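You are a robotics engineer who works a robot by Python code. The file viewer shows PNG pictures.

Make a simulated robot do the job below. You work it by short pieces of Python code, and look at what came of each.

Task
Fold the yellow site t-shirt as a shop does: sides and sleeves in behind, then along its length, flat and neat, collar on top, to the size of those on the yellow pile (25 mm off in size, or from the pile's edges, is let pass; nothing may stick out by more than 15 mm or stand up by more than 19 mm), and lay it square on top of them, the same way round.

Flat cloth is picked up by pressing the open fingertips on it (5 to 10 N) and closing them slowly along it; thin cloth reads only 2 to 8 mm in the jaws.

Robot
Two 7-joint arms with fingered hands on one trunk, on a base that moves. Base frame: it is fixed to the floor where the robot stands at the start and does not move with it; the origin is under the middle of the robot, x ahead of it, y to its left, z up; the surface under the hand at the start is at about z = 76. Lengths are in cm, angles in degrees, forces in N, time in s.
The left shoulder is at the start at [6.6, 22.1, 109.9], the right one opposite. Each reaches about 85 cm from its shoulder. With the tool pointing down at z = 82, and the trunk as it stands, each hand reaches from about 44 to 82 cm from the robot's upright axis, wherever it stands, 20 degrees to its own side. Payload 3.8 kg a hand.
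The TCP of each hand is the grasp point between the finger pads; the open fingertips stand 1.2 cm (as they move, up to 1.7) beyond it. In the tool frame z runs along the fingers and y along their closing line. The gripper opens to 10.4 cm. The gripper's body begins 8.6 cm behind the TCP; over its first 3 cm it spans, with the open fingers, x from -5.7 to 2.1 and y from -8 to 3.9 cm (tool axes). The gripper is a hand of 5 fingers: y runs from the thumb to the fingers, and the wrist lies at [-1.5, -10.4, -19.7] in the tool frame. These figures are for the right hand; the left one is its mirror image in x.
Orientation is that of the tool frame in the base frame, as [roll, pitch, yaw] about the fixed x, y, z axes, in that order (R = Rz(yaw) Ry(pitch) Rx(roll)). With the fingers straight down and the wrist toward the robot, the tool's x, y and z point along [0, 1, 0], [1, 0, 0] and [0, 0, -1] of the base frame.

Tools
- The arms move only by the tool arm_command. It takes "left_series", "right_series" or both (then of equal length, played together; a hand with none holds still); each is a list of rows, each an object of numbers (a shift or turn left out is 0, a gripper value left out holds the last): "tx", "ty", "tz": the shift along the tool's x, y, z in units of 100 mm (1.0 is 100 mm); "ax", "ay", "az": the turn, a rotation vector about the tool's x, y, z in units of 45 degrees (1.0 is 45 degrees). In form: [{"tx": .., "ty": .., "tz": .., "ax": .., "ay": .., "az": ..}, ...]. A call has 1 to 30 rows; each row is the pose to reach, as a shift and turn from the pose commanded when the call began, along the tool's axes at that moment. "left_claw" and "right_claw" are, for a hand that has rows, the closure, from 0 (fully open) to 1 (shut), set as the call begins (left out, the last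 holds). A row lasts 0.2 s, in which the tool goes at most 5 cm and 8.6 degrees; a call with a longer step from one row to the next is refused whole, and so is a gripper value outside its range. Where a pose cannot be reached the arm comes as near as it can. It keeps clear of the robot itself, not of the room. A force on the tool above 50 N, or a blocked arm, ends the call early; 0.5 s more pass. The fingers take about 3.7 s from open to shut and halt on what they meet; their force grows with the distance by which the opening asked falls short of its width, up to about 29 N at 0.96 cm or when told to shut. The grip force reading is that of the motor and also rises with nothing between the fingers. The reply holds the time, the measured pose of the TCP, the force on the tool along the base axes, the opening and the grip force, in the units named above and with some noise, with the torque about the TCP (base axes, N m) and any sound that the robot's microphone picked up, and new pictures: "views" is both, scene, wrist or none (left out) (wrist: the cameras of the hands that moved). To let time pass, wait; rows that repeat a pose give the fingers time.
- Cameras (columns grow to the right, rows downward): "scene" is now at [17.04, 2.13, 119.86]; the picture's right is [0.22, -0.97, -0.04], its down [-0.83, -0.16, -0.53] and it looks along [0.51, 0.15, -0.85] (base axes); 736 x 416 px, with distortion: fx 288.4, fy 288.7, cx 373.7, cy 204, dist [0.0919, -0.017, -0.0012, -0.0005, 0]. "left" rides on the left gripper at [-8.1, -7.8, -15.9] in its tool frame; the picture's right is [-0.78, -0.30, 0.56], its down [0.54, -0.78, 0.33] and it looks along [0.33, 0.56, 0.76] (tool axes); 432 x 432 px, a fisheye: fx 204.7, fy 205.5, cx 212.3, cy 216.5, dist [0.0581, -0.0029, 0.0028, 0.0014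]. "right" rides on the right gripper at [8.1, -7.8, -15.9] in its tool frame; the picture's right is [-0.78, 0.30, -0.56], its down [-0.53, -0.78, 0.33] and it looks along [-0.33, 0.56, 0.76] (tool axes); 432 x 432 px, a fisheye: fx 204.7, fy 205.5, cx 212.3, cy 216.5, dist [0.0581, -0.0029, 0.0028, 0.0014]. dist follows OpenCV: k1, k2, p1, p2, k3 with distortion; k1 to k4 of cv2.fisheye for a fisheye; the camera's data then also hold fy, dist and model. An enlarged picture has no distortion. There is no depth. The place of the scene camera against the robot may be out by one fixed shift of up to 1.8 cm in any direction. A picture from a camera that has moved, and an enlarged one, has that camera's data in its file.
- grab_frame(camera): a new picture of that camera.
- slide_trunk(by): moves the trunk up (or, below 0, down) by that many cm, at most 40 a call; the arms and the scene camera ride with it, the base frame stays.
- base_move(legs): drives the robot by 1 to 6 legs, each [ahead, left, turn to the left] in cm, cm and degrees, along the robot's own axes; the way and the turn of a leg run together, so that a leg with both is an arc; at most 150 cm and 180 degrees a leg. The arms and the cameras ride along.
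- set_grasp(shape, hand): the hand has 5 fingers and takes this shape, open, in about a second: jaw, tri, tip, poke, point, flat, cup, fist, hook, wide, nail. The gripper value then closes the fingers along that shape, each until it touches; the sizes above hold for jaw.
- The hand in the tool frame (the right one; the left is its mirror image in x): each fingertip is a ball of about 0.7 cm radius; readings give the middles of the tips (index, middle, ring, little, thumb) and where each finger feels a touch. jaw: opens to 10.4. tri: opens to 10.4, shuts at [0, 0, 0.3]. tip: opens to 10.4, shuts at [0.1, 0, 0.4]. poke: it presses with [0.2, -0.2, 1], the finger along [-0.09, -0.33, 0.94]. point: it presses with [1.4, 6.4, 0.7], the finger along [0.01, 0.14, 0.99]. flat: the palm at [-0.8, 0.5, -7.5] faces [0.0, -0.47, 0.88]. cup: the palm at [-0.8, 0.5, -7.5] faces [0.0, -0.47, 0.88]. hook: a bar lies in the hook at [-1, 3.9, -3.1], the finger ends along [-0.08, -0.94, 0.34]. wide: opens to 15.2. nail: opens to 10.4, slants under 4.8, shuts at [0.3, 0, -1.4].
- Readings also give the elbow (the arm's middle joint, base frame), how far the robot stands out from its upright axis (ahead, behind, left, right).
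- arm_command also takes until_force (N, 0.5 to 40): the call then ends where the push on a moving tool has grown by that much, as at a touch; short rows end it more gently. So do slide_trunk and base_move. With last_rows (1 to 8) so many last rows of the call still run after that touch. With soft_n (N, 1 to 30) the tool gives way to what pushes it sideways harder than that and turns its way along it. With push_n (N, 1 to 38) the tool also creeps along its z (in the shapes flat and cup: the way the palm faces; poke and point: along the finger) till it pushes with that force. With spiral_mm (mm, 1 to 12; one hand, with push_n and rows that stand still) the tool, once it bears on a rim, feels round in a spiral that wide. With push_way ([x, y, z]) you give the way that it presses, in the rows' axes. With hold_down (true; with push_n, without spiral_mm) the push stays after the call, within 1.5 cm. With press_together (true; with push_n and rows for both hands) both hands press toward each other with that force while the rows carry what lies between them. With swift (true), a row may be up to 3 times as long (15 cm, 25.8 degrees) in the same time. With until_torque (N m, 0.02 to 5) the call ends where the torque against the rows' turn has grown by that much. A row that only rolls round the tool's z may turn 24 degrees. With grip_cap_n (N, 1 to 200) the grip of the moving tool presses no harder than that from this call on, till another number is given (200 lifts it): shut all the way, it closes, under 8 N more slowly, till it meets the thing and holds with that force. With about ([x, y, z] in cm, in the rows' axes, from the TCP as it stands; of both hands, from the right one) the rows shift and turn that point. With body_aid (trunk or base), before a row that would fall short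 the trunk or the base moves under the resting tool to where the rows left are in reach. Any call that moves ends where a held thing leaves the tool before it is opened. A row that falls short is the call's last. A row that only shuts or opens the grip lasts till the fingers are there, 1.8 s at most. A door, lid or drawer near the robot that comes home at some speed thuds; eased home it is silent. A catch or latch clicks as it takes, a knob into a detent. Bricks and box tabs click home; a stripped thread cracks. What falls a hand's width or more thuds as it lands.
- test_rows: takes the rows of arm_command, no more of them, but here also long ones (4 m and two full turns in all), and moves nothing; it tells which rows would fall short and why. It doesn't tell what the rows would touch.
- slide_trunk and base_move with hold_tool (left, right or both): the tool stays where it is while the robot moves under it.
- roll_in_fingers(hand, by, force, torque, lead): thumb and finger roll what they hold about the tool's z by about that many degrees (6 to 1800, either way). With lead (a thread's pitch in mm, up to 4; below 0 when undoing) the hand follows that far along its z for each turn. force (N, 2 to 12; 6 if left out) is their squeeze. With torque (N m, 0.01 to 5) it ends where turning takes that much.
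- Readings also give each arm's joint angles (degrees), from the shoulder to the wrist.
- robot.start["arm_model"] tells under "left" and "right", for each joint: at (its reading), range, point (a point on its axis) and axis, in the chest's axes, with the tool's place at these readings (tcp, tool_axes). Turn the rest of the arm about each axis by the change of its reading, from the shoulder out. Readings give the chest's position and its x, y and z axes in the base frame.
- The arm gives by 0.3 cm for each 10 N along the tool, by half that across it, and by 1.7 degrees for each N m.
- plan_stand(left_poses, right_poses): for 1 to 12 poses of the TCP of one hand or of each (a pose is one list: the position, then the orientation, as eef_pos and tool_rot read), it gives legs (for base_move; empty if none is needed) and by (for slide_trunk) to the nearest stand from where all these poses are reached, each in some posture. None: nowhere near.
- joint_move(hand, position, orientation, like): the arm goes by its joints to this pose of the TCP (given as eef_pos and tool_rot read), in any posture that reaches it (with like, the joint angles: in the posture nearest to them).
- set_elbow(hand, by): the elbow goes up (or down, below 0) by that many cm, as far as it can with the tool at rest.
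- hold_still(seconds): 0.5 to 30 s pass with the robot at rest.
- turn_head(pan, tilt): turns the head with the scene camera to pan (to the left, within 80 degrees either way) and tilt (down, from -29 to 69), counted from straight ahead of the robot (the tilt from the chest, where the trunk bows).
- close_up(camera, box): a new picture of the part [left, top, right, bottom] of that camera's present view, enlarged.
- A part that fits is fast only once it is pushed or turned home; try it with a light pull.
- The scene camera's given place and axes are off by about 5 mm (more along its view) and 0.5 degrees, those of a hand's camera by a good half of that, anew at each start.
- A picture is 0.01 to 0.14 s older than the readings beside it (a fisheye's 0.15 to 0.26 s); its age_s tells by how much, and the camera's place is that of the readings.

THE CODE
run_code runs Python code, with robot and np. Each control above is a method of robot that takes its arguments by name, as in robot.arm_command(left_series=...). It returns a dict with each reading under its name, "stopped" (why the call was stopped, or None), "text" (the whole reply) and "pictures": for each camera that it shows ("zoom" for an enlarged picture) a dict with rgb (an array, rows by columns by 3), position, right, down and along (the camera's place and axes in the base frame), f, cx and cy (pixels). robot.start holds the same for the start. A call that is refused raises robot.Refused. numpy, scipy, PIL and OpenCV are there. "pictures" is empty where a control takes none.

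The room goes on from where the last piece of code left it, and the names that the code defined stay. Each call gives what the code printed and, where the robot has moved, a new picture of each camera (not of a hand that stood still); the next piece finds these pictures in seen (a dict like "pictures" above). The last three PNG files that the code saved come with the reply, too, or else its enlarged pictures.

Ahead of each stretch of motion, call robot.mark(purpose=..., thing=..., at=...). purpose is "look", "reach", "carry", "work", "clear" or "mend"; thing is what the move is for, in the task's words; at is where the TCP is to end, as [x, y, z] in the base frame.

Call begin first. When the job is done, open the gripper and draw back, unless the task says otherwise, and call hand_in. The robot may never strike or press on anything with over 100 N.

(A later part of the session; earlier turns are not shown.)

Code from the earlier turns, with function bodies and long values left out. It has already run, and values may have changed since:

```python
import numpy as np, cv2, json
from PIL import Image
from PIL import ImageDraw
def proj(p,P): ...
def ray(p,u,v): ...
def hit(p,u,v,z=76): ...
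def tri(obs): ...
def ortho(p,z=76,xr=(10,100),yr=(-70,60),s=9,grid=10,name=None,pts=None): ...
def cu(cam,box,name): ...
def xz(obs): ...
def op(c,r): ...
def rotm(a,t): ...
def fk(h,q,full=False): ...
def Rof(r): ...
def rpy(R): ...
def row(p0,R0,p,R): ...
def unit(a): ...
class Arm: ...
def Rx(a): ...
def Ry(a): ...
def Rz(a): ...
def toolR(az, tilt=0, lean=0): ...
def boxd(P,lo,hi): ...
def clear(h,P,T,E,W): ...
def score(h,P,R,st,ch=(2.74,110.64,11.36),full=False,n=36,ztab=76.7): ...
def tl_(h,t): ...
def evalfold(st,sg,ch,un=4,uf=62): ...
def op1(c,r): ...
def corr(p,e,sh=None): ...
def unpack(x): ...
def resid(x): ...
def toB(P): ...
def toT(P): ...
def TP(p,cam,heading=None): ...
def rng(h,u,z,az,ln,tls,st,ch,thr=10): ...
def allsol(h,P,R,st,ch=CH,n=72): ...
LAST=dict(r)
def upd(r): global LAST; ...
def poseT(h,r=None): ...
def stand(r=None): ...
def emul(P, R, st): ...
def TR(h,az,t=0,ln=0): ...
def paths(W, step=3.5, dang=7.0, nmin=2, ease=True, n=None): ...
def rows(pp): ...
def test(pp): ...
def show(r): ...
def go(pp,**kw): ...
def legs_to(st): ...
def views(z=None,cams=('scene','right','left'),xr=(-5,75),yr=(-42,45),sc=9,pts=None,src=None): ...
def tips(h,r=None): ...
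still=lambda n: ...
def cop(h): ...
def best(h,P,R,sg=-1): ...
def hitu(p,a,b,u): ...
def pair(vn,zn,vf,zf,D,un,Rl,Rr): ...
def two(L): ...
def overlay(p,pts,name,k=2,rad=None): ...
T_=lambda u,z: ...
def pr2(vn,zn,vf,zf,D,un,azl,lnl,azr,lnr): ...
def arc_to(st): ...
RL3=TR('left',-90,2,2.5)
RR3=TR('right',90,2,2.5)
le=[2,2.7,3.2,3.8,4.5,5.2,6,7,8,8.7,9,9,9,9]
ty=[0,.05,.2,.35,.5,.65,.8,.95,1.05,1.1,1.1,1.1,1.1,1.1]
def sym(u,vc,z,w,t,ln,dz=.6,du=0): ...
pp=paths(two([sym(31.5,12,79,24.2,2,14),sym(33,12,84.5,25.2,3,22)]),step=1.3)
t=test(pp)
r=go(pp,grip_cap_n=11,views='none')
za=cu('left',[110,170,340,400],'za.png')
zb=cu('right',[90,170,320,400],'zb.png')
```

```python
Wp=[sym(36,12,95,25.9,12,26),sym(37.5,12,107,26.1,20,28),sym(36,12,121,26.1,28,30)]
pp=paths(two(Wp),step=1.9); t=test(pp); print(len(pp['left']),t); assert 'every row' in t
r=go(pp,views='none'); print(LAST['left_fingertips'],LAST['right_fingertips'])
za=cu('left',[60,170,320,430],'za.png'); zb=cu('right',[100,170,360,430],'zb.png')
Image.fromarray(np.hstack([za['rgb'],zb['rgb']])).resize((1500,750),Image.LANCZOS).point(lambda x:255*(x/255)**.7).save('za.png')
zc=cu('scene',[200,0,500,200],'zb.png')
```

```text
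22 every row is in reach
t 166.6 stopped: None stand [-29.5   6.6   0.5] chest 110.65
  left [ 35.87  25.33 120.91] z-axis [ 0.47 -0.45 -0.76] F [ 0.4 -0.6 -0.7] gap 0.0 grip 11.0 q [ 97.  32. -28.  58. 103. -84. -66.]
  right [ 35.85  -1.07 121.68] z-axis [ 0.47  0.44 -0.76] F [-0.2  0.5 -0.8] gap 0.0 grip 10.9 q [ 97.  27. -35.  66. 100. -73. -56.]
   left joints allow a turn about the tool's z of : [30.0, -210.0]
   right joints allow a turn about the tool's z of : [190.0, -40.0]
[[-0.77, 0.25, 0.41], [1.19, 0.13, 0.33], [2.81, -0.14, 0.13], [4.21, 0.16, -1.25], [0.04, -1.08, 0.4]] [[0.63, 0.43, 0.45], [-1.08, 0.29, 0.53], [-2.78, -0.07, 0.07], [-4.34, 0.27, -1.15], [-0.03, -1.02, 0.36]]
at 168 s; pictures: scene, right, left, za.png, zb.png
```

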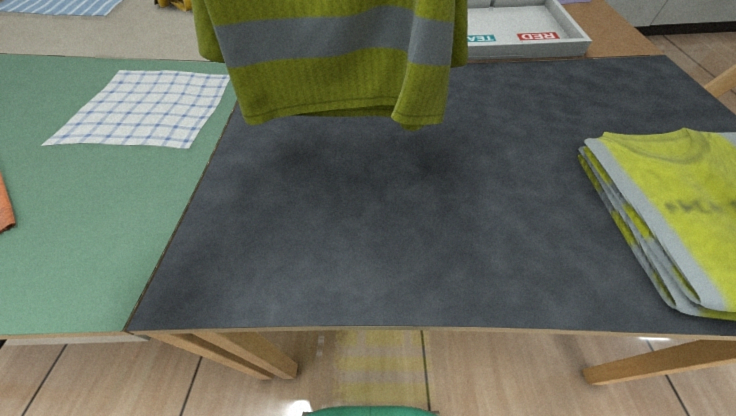

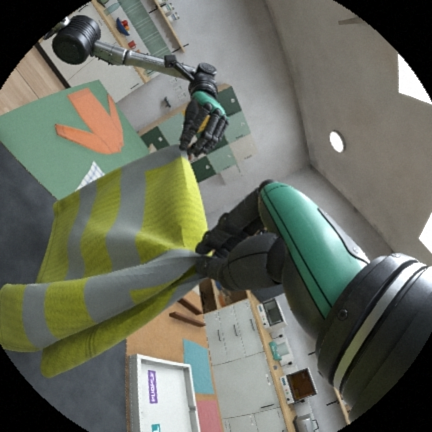

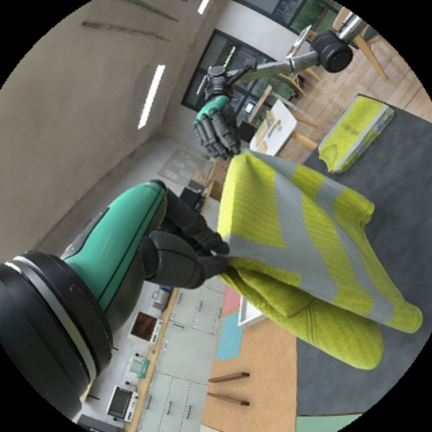

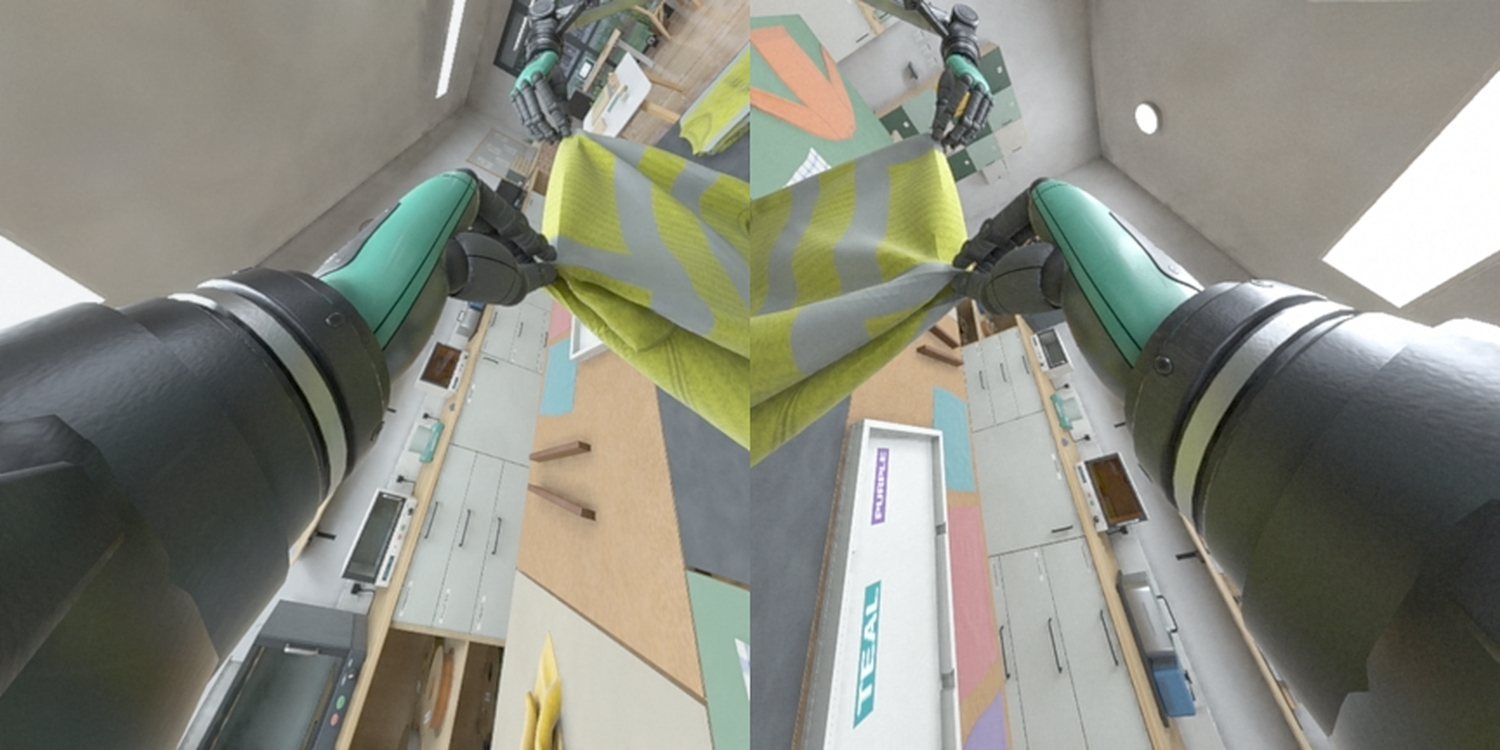

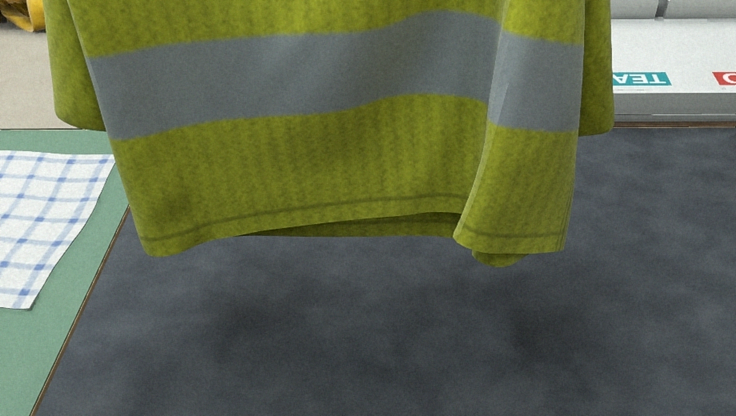

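```python
def virt(p,target,fov=60,size=700,up=(0,0,1)):
    a=unit(np.array(target)-p['position']); rt=unit(np.cross(a,up)); dn=np.cross(a,rt); f=size/2/np.tan(np.radians(fov/2))
    g=(np.arange(size)-size/2+.5)/f; X,Y=np.meshgrid(g,g); P=p['position']+a+X[...,None]*rt+Y[...,None]*dn
    u,v,ok=proj(p,P); o=cv2.remap(p['rgb'],np.where(ok,u,-9).astype('f4'),v.astype('f4'),cv2.INTER_CUBIC)
    return dict(rgb=o,position=p['position'],right=rt,down=dn,along=a,f=f,cx=size/2-.5,cy=size/2-.5)
za=cu('left',[200,130,432,390],'za.png'); zb=cu('right',[0,130,230,390],'zb.png')
fl=robot.grab_frame(camera='left')['pictures']['left']; fr=robot.grab_frame(camera='right')['pictures']['right']
VL=virt(TP(fl,'left'),[36,17,106],95); VR=virt(TP(fr,'right'),[36,7,106],95)
Image.fromarray(np.hstack([VL['rgb'],VR['rgb']])).point(lambda x:255*(x/255)**.8).save('za.png')
za=cu('left',[320,190,432,380],'zb.png'); zb=cu('right',[0,190,110,385],'zb.png')
VL2=virt(TP(za,'left'),[36,17,90],55); VR2=virt(TP(zb,'right'),[36,7,90],55)
Image.fromarray(np.hstack([VL2['rgb'],VR2['rgb']])).point(lambda x:255*(x/255)**.8).save('zb.png')
print(VL['position'],VR['position'])
```

```text
[ 21.1319649   37.45409354 125.74448247] [ 20.9527866  -12.55549015 126.54009955]
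at 168 s; pictures: za.png, zb.png
```

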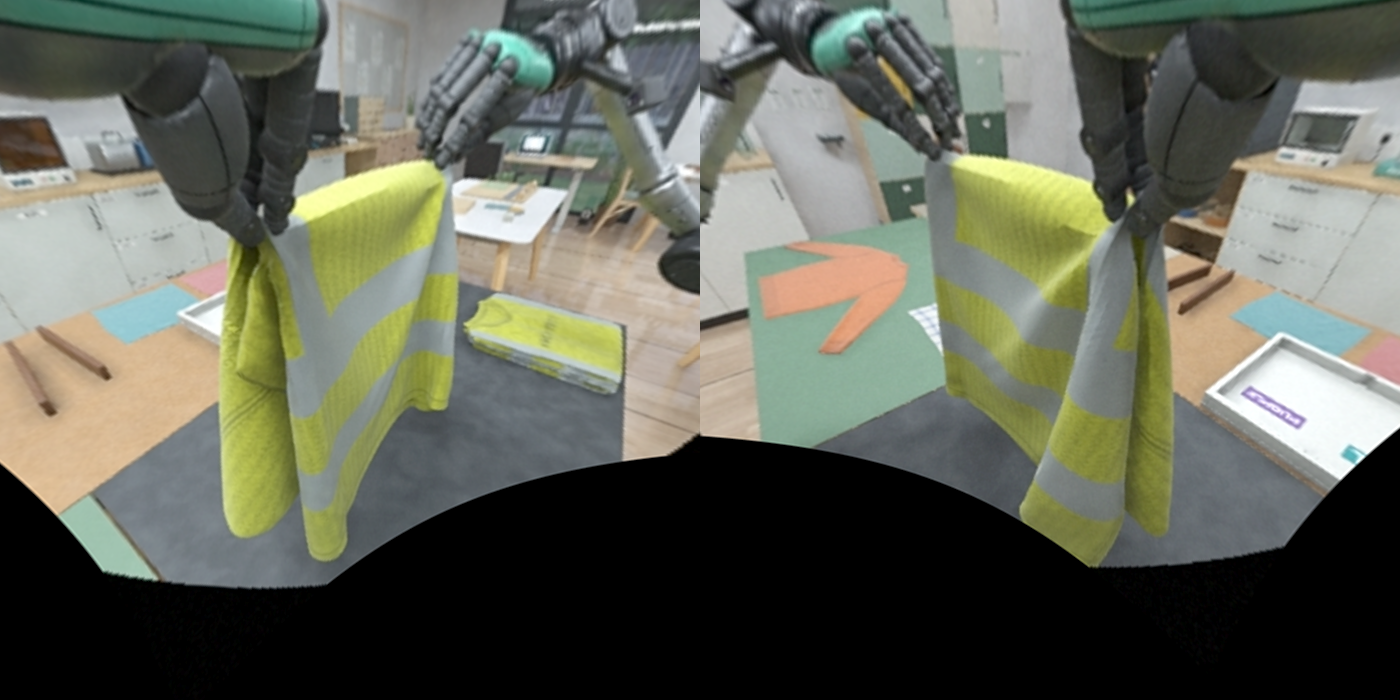

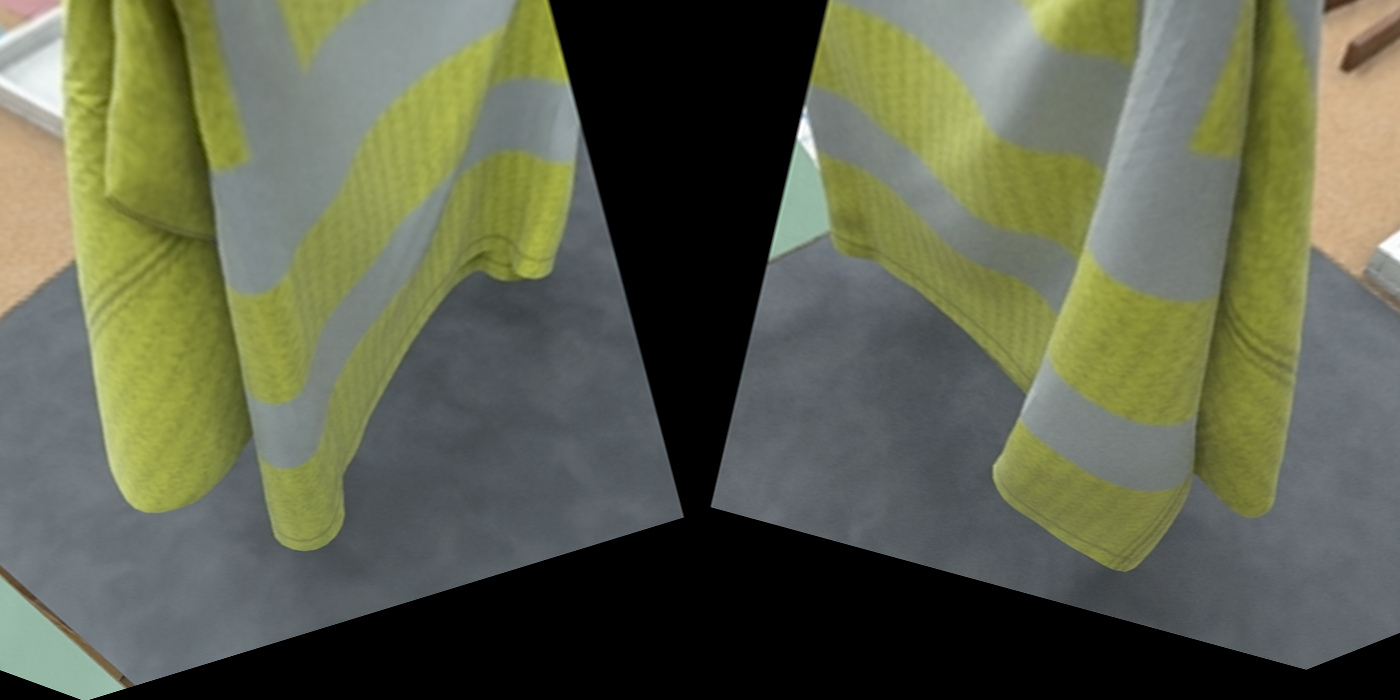

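```python
ZC=TP(zc,'scene'); 
VLp=VL2; VRp=VR2
print('hem left corner',tri([(ZC,155,255),(VLp,305,550)]))
print('hem right seam',tri([(ZC,565,250),(VRp,1130-700,570)]),'ridge',tri([(ZC,455,238),(VRp,993-700,468)]))
print('left shoulder loop',tri([(ZC,75,127),(VLp,150,512)]),'right',tri([(ZC,600,134),(VRp,1255-700,517)]))
for u in(38,41,44): print(u,hitu(ZC,55,110,u),hitu(ZC,612,120,u),hitu(ZC,45,0,u),hitu(ZC,610,0,u))
zd=cu('scene',[185,0,330,135],'zb.png'); ze=cu('scene',[350,0,490,135],'za.png')
Image.fromarray(np.hstack([zd['rgb'],ze['rgb']])).point(lambda x:255*(x/255)**.65).save('za.png')
```

```text
hem left corner (array([31.49299329, 27.81928135, 85.75477763]), [0.35, 0.35])
hem right seam (array([31.68060304, -6.41278835, 86.35010274]), [0.02, 0.02]) ridge (array([28.4076077 ,  2.68894952, 89.81605925]), [0.23, 0.23])
left shoulder loop (array([36.91769822, 32.73407195, 93.77151375]), [0.36, 0.36]) right (array([36.95029288, -8.98176775, 93.13527341]), [0.39, 0.39])
38 [38.   33.94 94.81] [38.   -9.59 93.89] [ 38.    31.11 102.3 ] [ 38.    -7.42 102.16]
41 [41.   35.69 93.31] [ 41.   -10.52  92.34] [ 41.    32.69 101.27] [ 41.    -8.22 101.12]
44 [44.   37.45 91.81] [ 44.   -11.45  90.79] [ 44.    34.26 100.24] [ 44.    -9.01 100.08]
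at 168 s; pictures: zb.png, za.png
```

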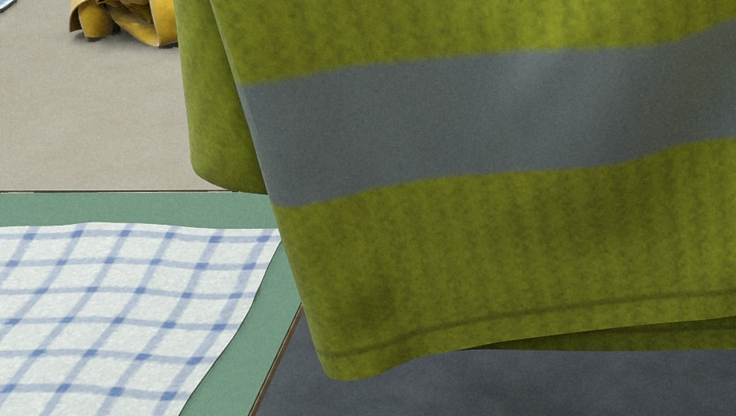

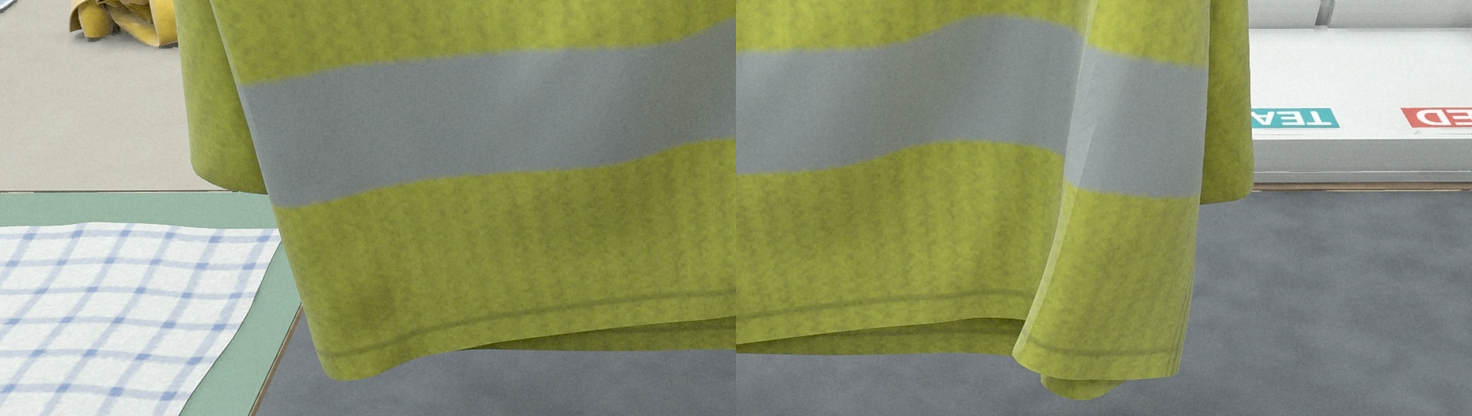

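```python
robot.mark(purpose='mend',thing='yellow t-shirt, lay it back on the table',at=toB([30,-6.5,80]).round(1).tolist())
r=upd(robot.base_move(legs=[[-12.5,0,0]])); show(r)
VC=6.6; w=26.4
Wp=[sym(9,9,119,w,15,30),sym(-4,VC,113,w,5,28),sym(-5,VC,104.5,w,3,26),sym(2,VC,100.5,w,5,25),sym(14,VC,91,w,10,24),sym(25,VC,82.8,w,20,22),sym(29.8,VC,80,w,24,22)]
print(test(two(Wp)))
pp=paths(two(Wp[:3]),step=2.0); print(len(pp['left']),test(pp))
```

```text
t 170.1 stopped: None stand [-42.1   6.7   0.3] chest 110.65
  left [ 23.6   25.13 120.82] z-axis [ 0.47 -0.45 -0.76] F [ 0.8 -0.8 -0.9] gap 0.0 grip 10.6 q [ 97.  32. -28.  58. 103. -84. -66.]
  right [ 23.49  -1.2  121.56] z-axis [ 0.47  0.44 -0.76] F [-0.1  0.2 -0.8] gap 0.0 grip 11.1 q [ 97.  27. -35.  66. 100. -73. -56.]
every row is in reach
22 every row is in reach
at 172 s; pictures: scene, right, left
```

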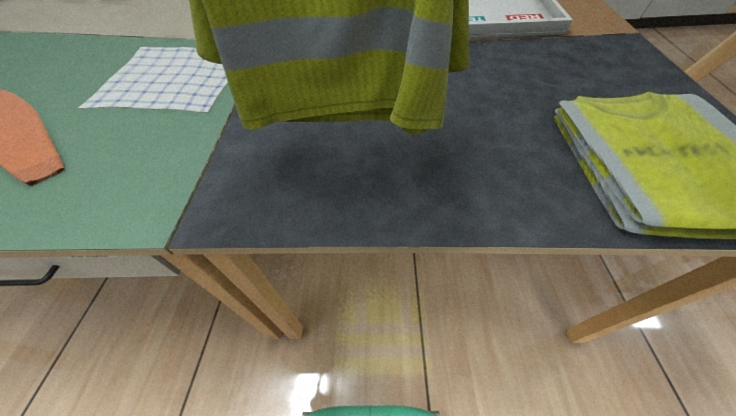

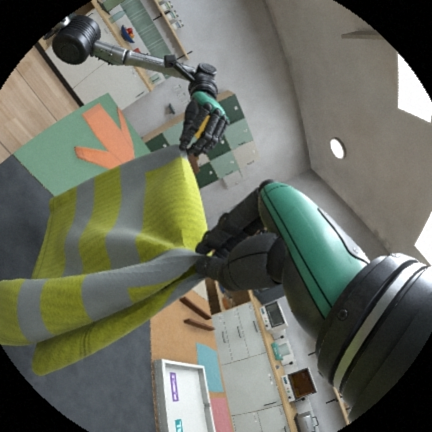

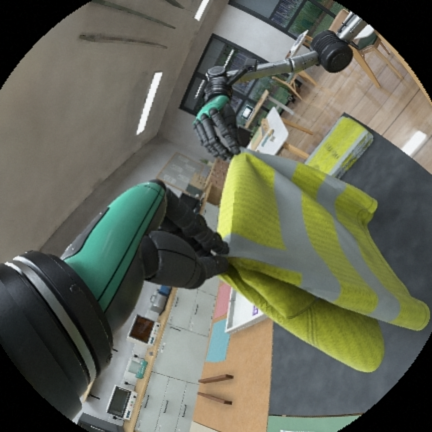

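```python
Wp=[sym(8,8.5,119.5,w,15,30),sym(-5,VC,114.5,w,5,28),sym(-6,VC,104.5,w,3,26),sym(2,VC,100.5,w,5,25),sym(14,VC,91,w,10,24),sym(25,VC,82.8,w,20,22),sym(29.5,VC,80,w,24,22)]
pp=paths(two(Wp[:3]),step=2.0); t=test(pp); assert 'every row' in t
r=go(pp,views='none')
pp=paths(two(Wp[3:]),step=2.0); t=test(pp); print(len(pp['left']),t); assert 'every row' in t
r=go(pp,views='none')
zc=cu('scene',[220,90,520,300],'zc.png')
ortho(TP(robot.grab_frame(camera='scene')['pictures']['scene'],'scene'),z=77.3,xr=(-10,45),yr=(-25,38),s=14,grid=5,name='o0.png')
```

```text
t 179.9 stopped: None stand [-42.1   6.7   0.3] chest 110.62
  left [ -6.05  19.8  104.48] z-axis [ 0.06 -0.44 -0.9 ] F [ 0.4 -0.9 -0.6] gap 0.0 grip 11.1 q [ 37.  60.  -1. 129. 123. -76. -38.]
  right [ -6.04  -6.59 105.09] z-axis [ 0.06  0.44 -0.9 ] F [ 0.   0.6 -0.5] gap 0.0 grip 11.1 q [ 37.  65.  -1. 130. 126. -73. -38.]
   left joints allow a turn about the tool's z of : [150.0, -40.0]
   right joints allow a turn about the tool's z of : [40.0, -150.0]
24 every row is in reach
t 186.3 stopped: None stand [-42.1   6.7   0.3] chest 110.58
  left [29.39 19.88 79.89] z-axis [ 0.4  -0.34 -0.85] F [-0.  -0.5  0. ] gap 0.0 grip 11.0 q [  70.   17.  -30.   35.   95.  -69. -106.]
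  right [29.52 -6.54 80.62] z-axis [ 0.41  0.34 -0.85] F [-1.   0.7  0. ] gap 0.0 grip 11.2 q [  69.   18.  -31.   38.   97.  -68. -104.]
   left joints allow a turn about the tool's z of : [0.0, -50.0]
   right joints allow a turn about the tool's z of : [50.0, -10.0]
at 186 s; pictures: scene, right, left, zc.png, o0.png
```

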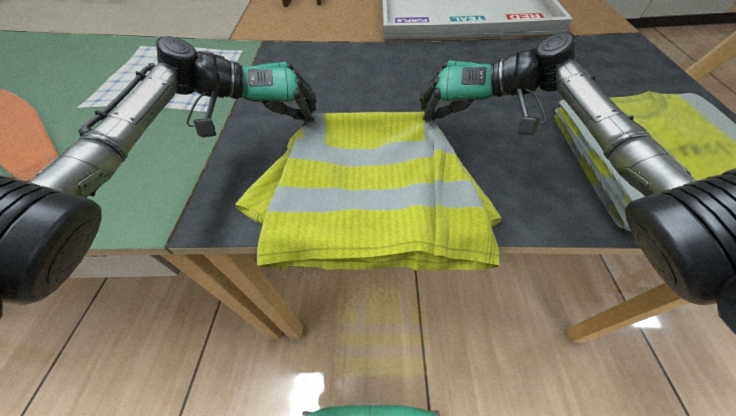

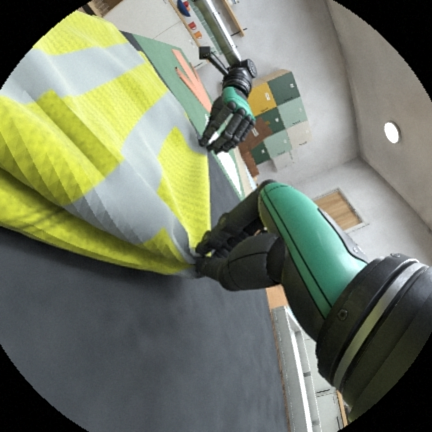

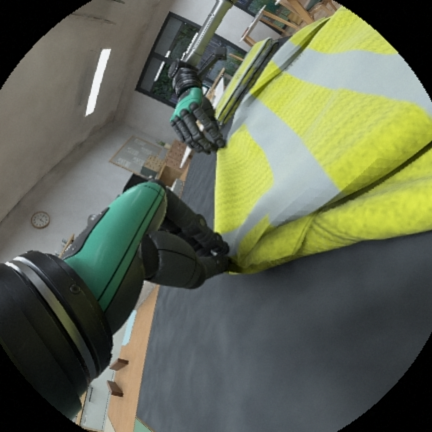

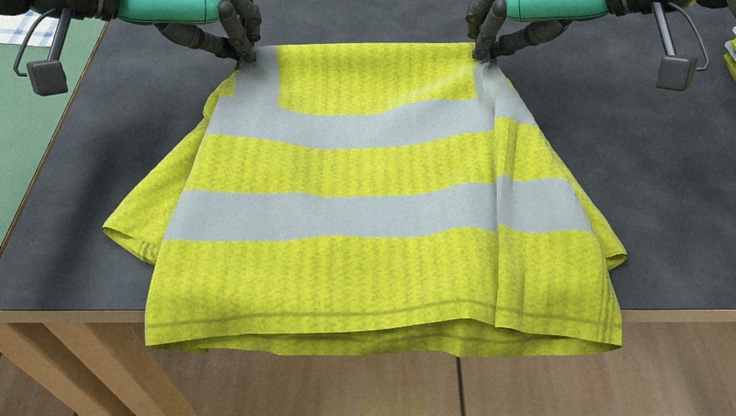

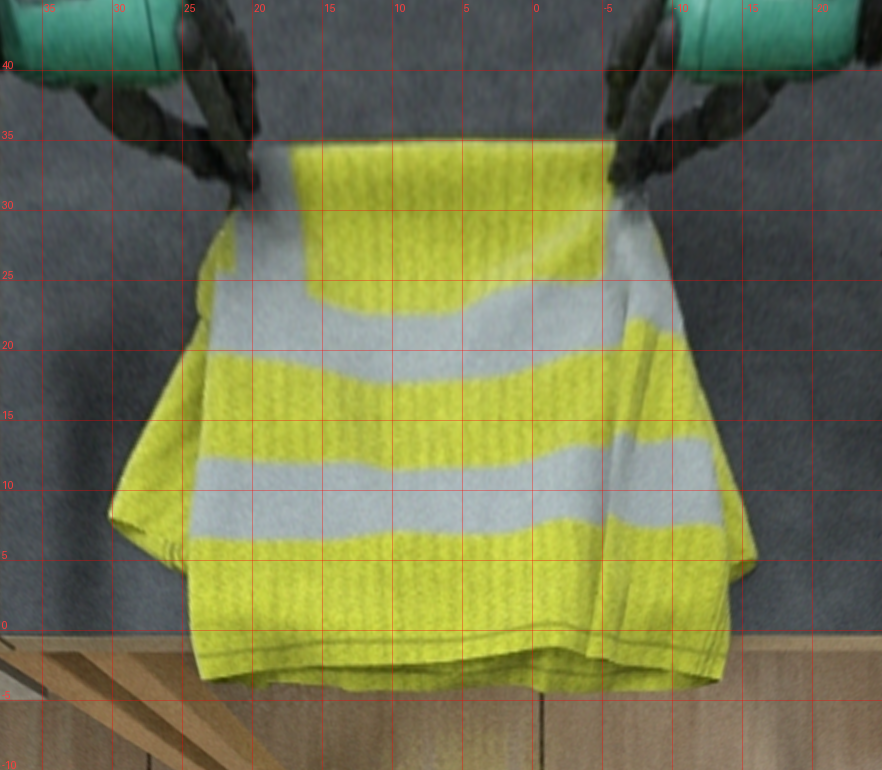

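```python
PL,RLn=poseT('left'); PR,RRn=poseT('right')
robot.mark(purpose='clear',thing='yellow t-shirt, mid line',at=toB(PR+[0,-3,5]).round(1).tolist())
pp={'left':[(PL+[0,.15*k,-.12*k],RLn) for k in range(1,6)],'right':[(PR+[0,-.15*k,-.12*k],RRn) for k in range(1,6)]}
r=go(pp,left_claw=0.78,right_claw=0.78,views='none')
PL,RLn=poseT('left'); PR,RRn=poseT('right')
RLg=TR('left',-30,0,82); RRg=TR('right',30,0,82)
pp=paths({'left':[(PL+[0,3,2],RLn),([16,28,86],TR('left',-70,12,35)),([-4,26,84],TR('left',-40,0,62)),([-8.5,23.5,77],RLg)],
          'right':[(PR+[0,-3,2],RRn),([16,-16,86],TR('right',70,12,35)),([-4,-15,84],TR('right',40,0,62)),([-8.5,-13,77.6],RRg)]},step=2.6); t=test(pp); print(len(pp['left']),t)
```

```text
t 187.9 stopped: None stand [-42.1   6.7   0.3] chest 110.58
  left [29.42 20.61 79.22] z-axis [ 0.4  -0.34 -0.85] F [ 0.6 -0.1 -0.1] gap 2.4 grip 0.0 q [  70.   17.  -30.   32.   96.  -69. -108.]
  right [29.54 -7.27 80.05] z-axis [ 0.41  0.34 -0.85] F [-0.2 -0.   0.2] gap 2.4 grip 0.0 q [  69.   18.  -30.   36.   97.  -69. -106.]
   left joints allow a turn about the tool's z of : [0.0, -50.0]
   right joints allow a turn about the tool's z of : [50.0, -10.0]
21 every row is in reach
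at 188 s; pictures: scene, right, left
```

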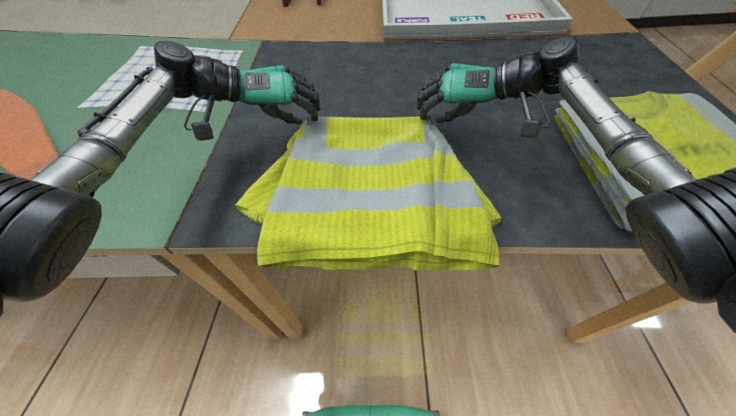

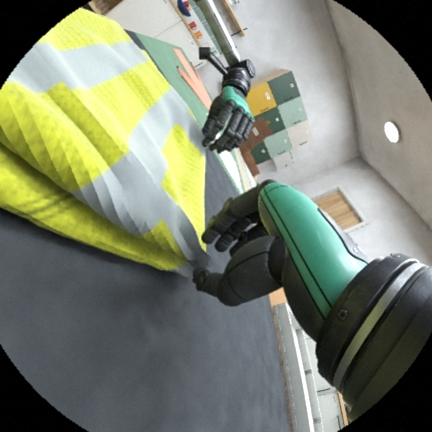

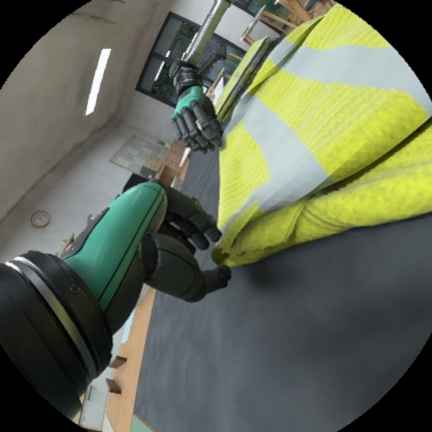

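```python
robot.mark(purpose='mend',thing='yellow t-shirt, hem corners',at=toB([-8.5,-13,77.6]).round(1).tolist())
r=go(pp,left_claw=0.38,right_claw=0.38,views='none')
za=cu('left',[170,190,340,340],'za.png'); zb=cu('right',[90,190,260,340],'zb.png'); zc=cu('scene',[230,200,530,320],'zc.png')
ZA=TP(za,'left'); ZB=TP(zb,'right'); ZC=TP(zc,'scene')
ims=[]
for Z,vs in((ZA,range(5,30,3)),(ZB,range(-18,6,3))):
    im=Image.fromarray(Z['rgb']).resize((756,756),Image.LANCZOS).point(lambda x:255*(x/255)**.65); d=ImageDraw.Draw(im)
    for z,cl in((76,'red'),(74,'blue'),(72,'magenta')):
        for v in vs:
            a,b,_=proj(Z,[-.3,v,z]); a*=1.75; b*=1.75; d.ellipse([a-2,b-2,a+2,b+2],fill=cl); d.text((a+4,b),'%d,%d'%(v,z),fill=cl)
    ims.append(np.array(im))
Image.fromarray(np.hstack(ims)).save('za.png'); print(ZA['position'],ZB['position'])
```

```text
t 192.6 stopped: None stand [-42.1   6.7   0.3] chest 110.67
  left [-8.56 23.6  77.05] z-axis [ 0.86 -0.5  -0.14] F [0.9 0.3 0.1] gap 6.32 grip 0.1 q [ -31.   -2.   13.  106.  147.  -70. -138.]
  right [ -8.53 -13.11  77.61] z-axis [ 0.86  0.5  -0.14] F [-0.4 -0.3  0.4] gap 6.34 grip 0.1 q [ -31.   -2.   17.  106.  147.  -71. -134.]
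   left joints allow a turn about the tool's z of : [80.0, -60.0]
   right joints allow a turn about the tool's z of : [60.0, -80.0]
[-27.34136734  24.97030555  71.11806815] [-27.22441558 -14.36827241  72.42203996]
at 193 s; pictures: scene, right, left, zb.png, zc.png, za.png
```

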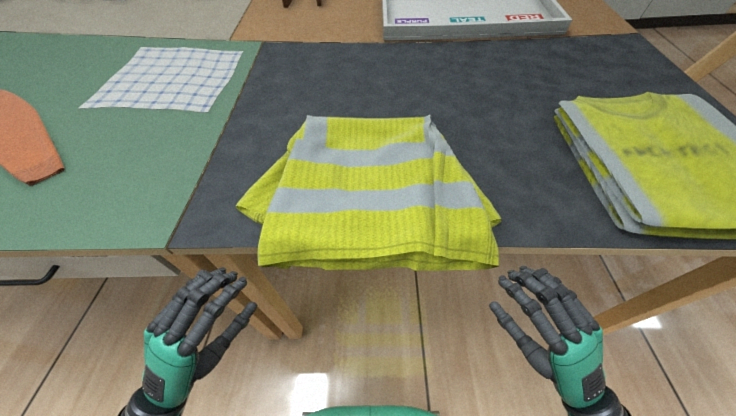

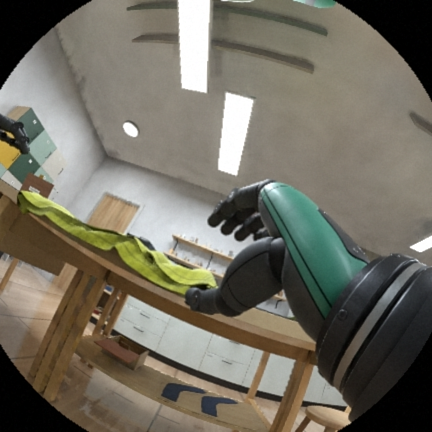

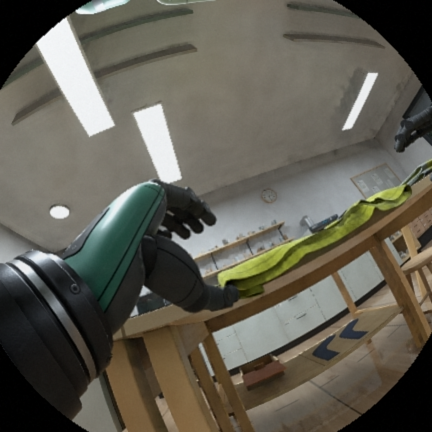

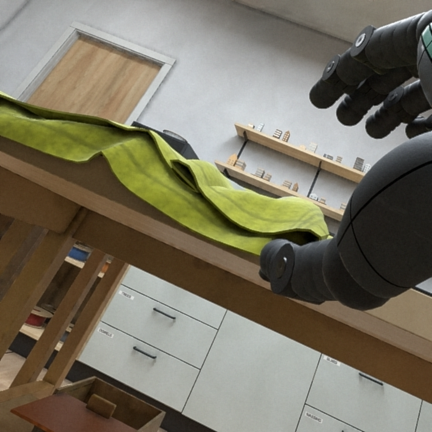

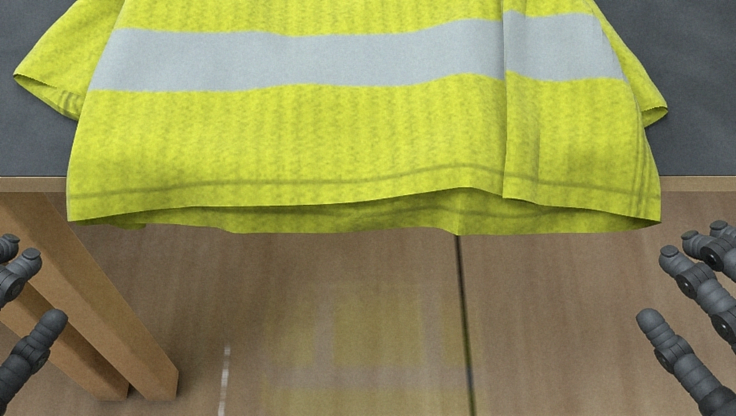

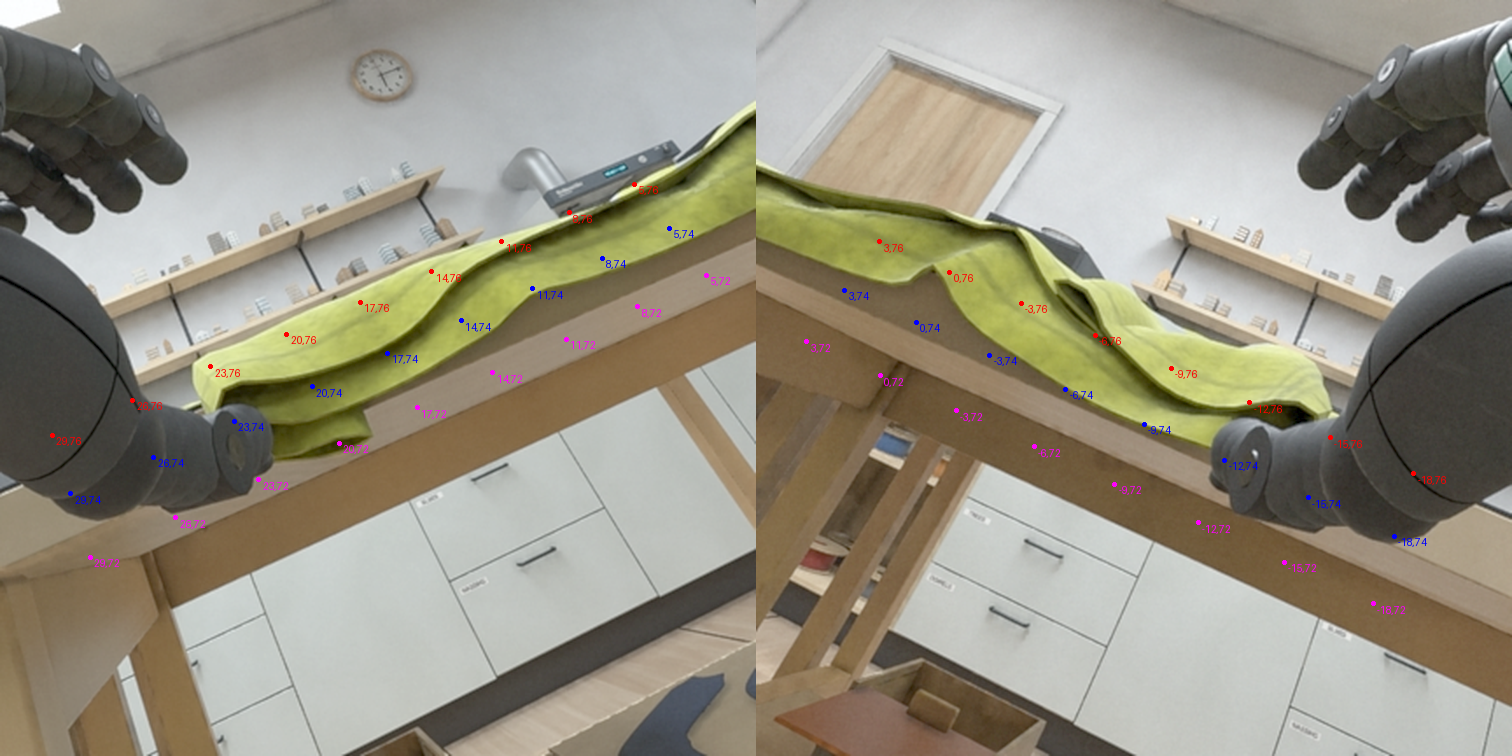

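```python
z_=cu('scene',[190,230,310,350],'a.png'); Z1=TP(z_,'scene'); z_=cu('scene',[440,230,560,350],'b.png'); Z2=TP(z_,'scene')
def ov(Z,pts,rad,extra=()):
    im=Image.fromarray(Z['rgb']); d=ImageDraw.Draw(im)
    for P in pts:
        a,b,_=proj(Z,P); rr=rad*Z['f']/((P-Z['position'])@Z['along']); d.ellipse([a-rr,b-rr,a+rr,b+rr],outline='red')
    for P in extra:
        a,b,_=proj(Z,P); d.ellipse([a-1.5,b-1.5,a+1.5,b+1.5],fill='blue')
    return np.array(im)
Image.fromarray(np.vstack([ov(Z1,tips('left'),.75,[[u,v,76.3] for u in(0,-1,-2,-3) for v in(21,24,27,30)]),ov(Z2,tips('right'),.75,[[u,v,76.3] for u in(0,-1,-2,-3) for v in(-12,-15,-18,-21)])])).resize((1104,1248),Image.LANCZOS).save('b.png')
print(tips('left')[4],tips('right')[4])
```

```text
[-8.73171373 23.75342609 73.00418797] [ -8.72173503 -13.18301137  73.59867531]
at 193 s; pictures: a.png, b.png
```

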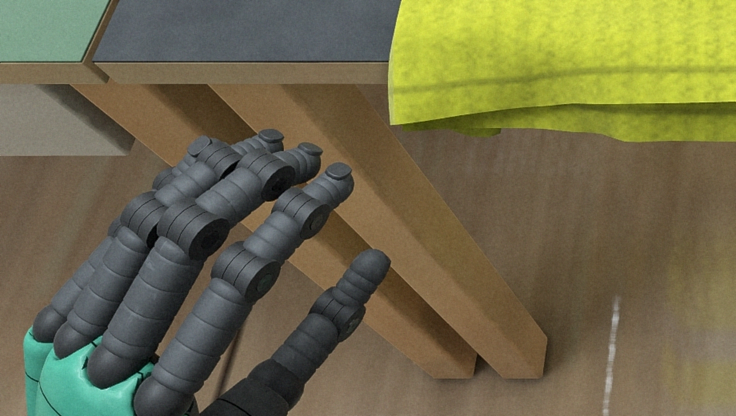

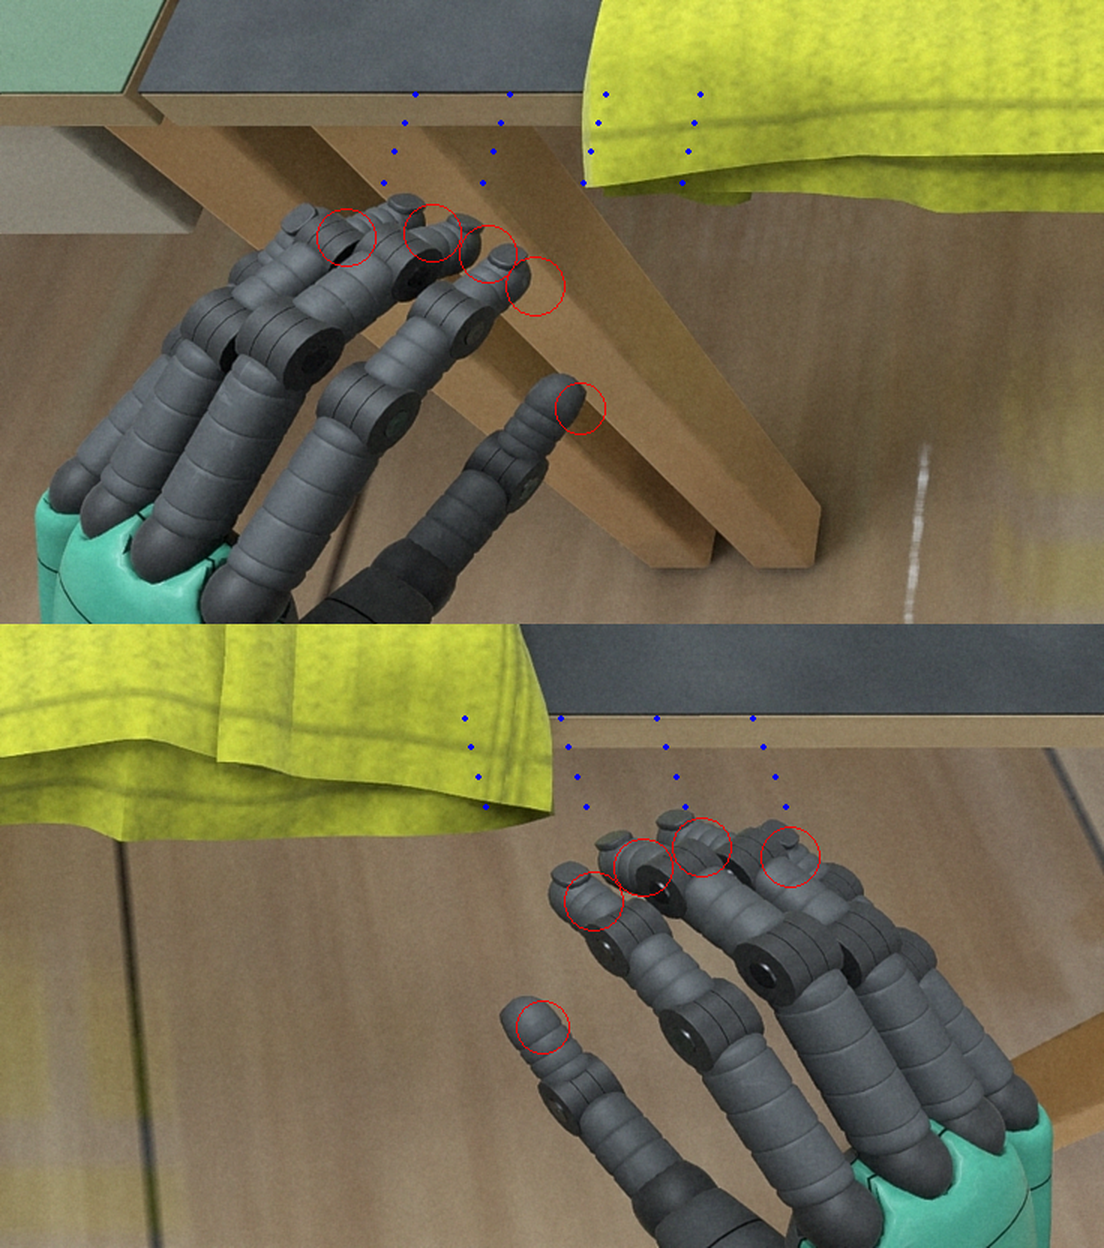

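```python
oL=RLg@np.array(LAST['left_fingertips'][4]); oR=RRg@np.array(LAST['right_fingertips'][4])
TL=lambda u,z:(np.array([u,21.2,z])-oL,RLg); TRt=lambda u,z:(np.array([u,-12.4,z])-oR,RRg)
pp=paths({'left':[TL(-5,70.4),TL(-1.5,70.3),TL(.1,70.6),TL(0,71.6)],'right':[TRt(-6,72.6),TRt(-3.5,72.2),TRt(-1.6,72.2),TRt(-1.0,72.5)]},step=1.2)
for h,f,L in(('left',TL,((-.3,71.8),(-.75,72.0),(-1.15,72.5),(-1.35,73.1))),('right',TRt,((-1.0,72.8),(-1.1,73.2),(-1.2,73.6),(-1.25,74.0)))): pp[h]+=[f(*a) for a in L]
t=test(pp); print(len(pp['left']),t); assert 'every row' in t
r=go(pp,views='none')
PL,RLn=poseT('left'); PR,RRn=poseT('right')
r=go({'left':[(PL+[-.04*min(k,7),0,0],RLn) for k in range(1,15)],'right':[(PR+[-.04*min(k,7),0,0],RRn) for k in range(1,15)]},left_claw=1,right_claw=1,grip_cap_n=10,views='none'); print(LAST['left_fingertips'],LAST['right_fingertips'])
za=cu('left',[170,200,290,320],'za.png'); zb=cu('right',[140,200,260,320],'zb.png'); zc=cu('scene',[230,200,530,320],'zc.png')
```

```text
16 every row is in reach
t 196.7 stopped: None stand [-42.1   6.7   0.3] chest 110.65
  left [-1.13 21.08 77.04] z-axis [ 0.86 -0.5  -0.14] F [0.8 0.3 0.1] gap 6.32 grip 0.0 q [ -20.    0.    7.  101.  146.  -61. -139.]
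  right [ -1.08 -12.35  78.01] z-axis [ 0.86  0.49 -0.14] F [-0.2 -0.2  0.2] gap 6.34 grip 0.0 q [ -21.    2.   12.  102.  148.  -62. -134.]
   left joints allow a turn about the tool's z of : [90.0, -30.0]
   right joints allow a turn about the tool's z of : [70.0, -90.0]
t 202.3 stopped: None stand [-42.1   6.7   0.3] chest 110.65
  left [-1.41 21.05 77.08] z-axis [ 0.86 -0.5  -0.14] F [1.1 0.3 0.5] gap 0.0 grip 9.6 q [ -21.   -0.    7.  102.  146.  -61. -139.]
  right [ -1.26 -12.33  77.95] z-axis [ 0.86  0.49 -0.14] F [-0.5 -0.5  0.2] gap 0.0 grip 10.1 q [ -21.    2.   12.  102.  148.  -62. -134.]
   left_mean force : [1.09, 0.17, 0.62]
   right_mean force : [-0.61, -0.32, 0.07]
   left joints allow a turn about the tool's z of : [90.0, -30.0]
   right joints allow a turn about the tool's z of : [70.0, -90.0]
[[-0.78, 0.11, 0.38], [1.06, 0.29, 0.41], [2.73, 0.06, 0.08], [4.3, 0.25, -1.35], [-0.07, -1.31, 0.46]] [[0.8, 0.27, 0.39], [-1.03, 0.33, 0.46], [-2.82, -0.05, -0.08], [-4.17, 0.24, -1.19], [0.16, -1.15, 0.38]]
at 203 s; pictures: scene, right, left, za.png, zb.png, zc.png
```

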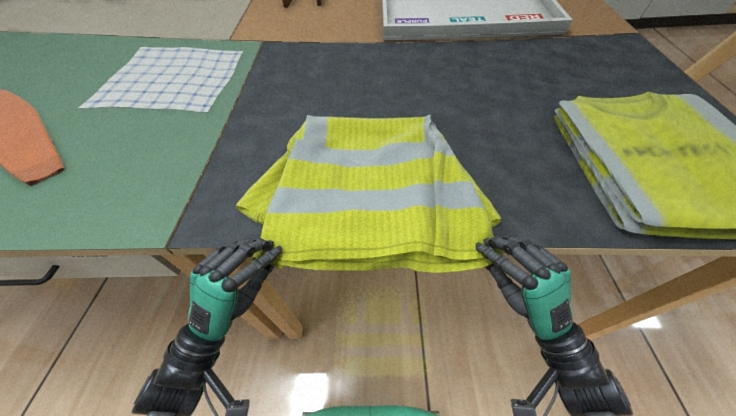

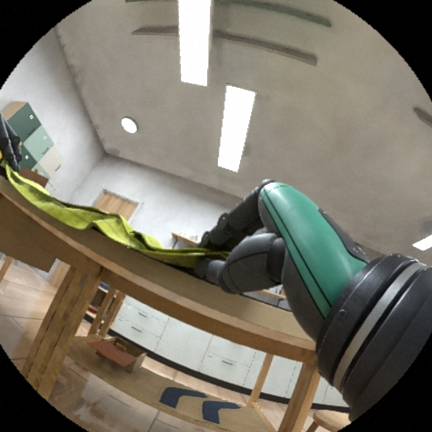

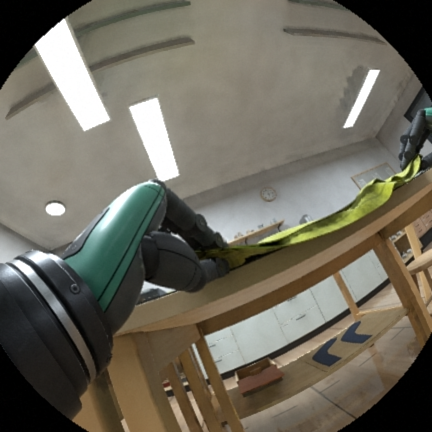

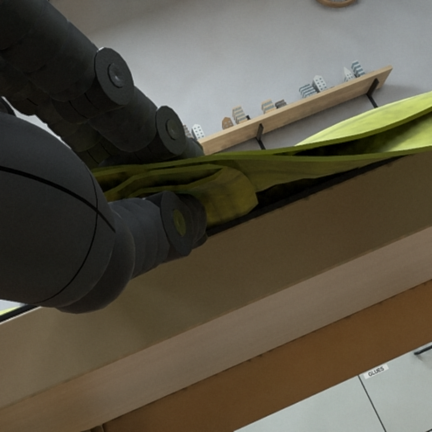

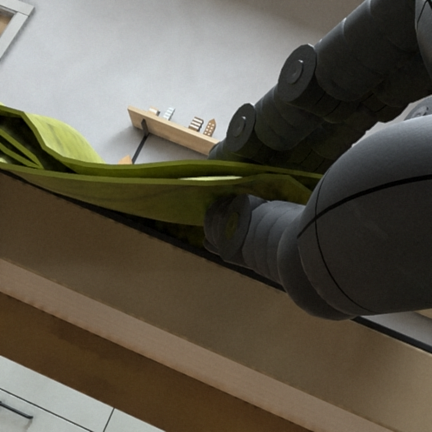

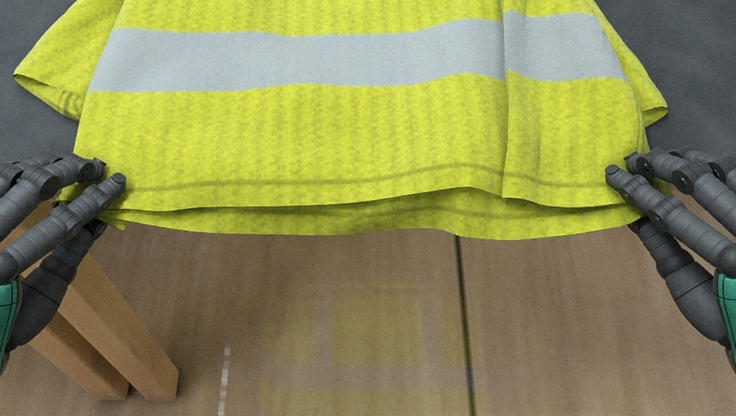

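```python
def sy2(u,vc,z,w,az,ln,t=0,dz=.7): return (np.array([u,vc+w/2,z]),TR('left',-az,t,ln)),(np.array([u,vc-w/2,z+dz]),TR('right',az,t,ln))
Wp=[sy2(1,4.3,81.5,34.3,28,75),sy2(9,4.2,90,36.5,22,58),sy2(22,4,97,38,15,40)]
pp=paths(two(Wp),step=2.2); t=test(pp); print(len(pp['left']),t); assert 'every row' in t
robot.mark(purpose='mend',thing='yellow t-shirt, open it out face down',at=toB([62.5,-16,79]).round(1).tolist())
r=go(pp,grip_cap_n=11,views='none')
zc=cu('scene',[200,30,560,290],'zc.png')
```

```text
17 left hand would fall short: row 16, 17 (row 16: joint 3, 5 at its end (1 is at the shoulder); short by 1.6 cm and 3.0 degrees; another posture of the arm reaches the last pose; with body_aid the robot looks for a place from which the rows are in reach)
right hand would fall short: row 14, 16, 17 (row 14: joint 5 at its end (1 is at the shoulder); short by 1.7 cm and 2.0 degrees; another posture of the arm reaches the last pose; with body_aid the robot looks for a place from which the rows are in reach)
Traceback (most recent call last):
  File "code76", line 4, in <module>
    pp=paths(two(Wp),step=2.2); t=test(pp); print(len(pp['left']),t); assert 'every row' in t
                                                                             ^^^^^^^^^^^^^^^^
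AssertionError
at 203 s; pictures: scene
```

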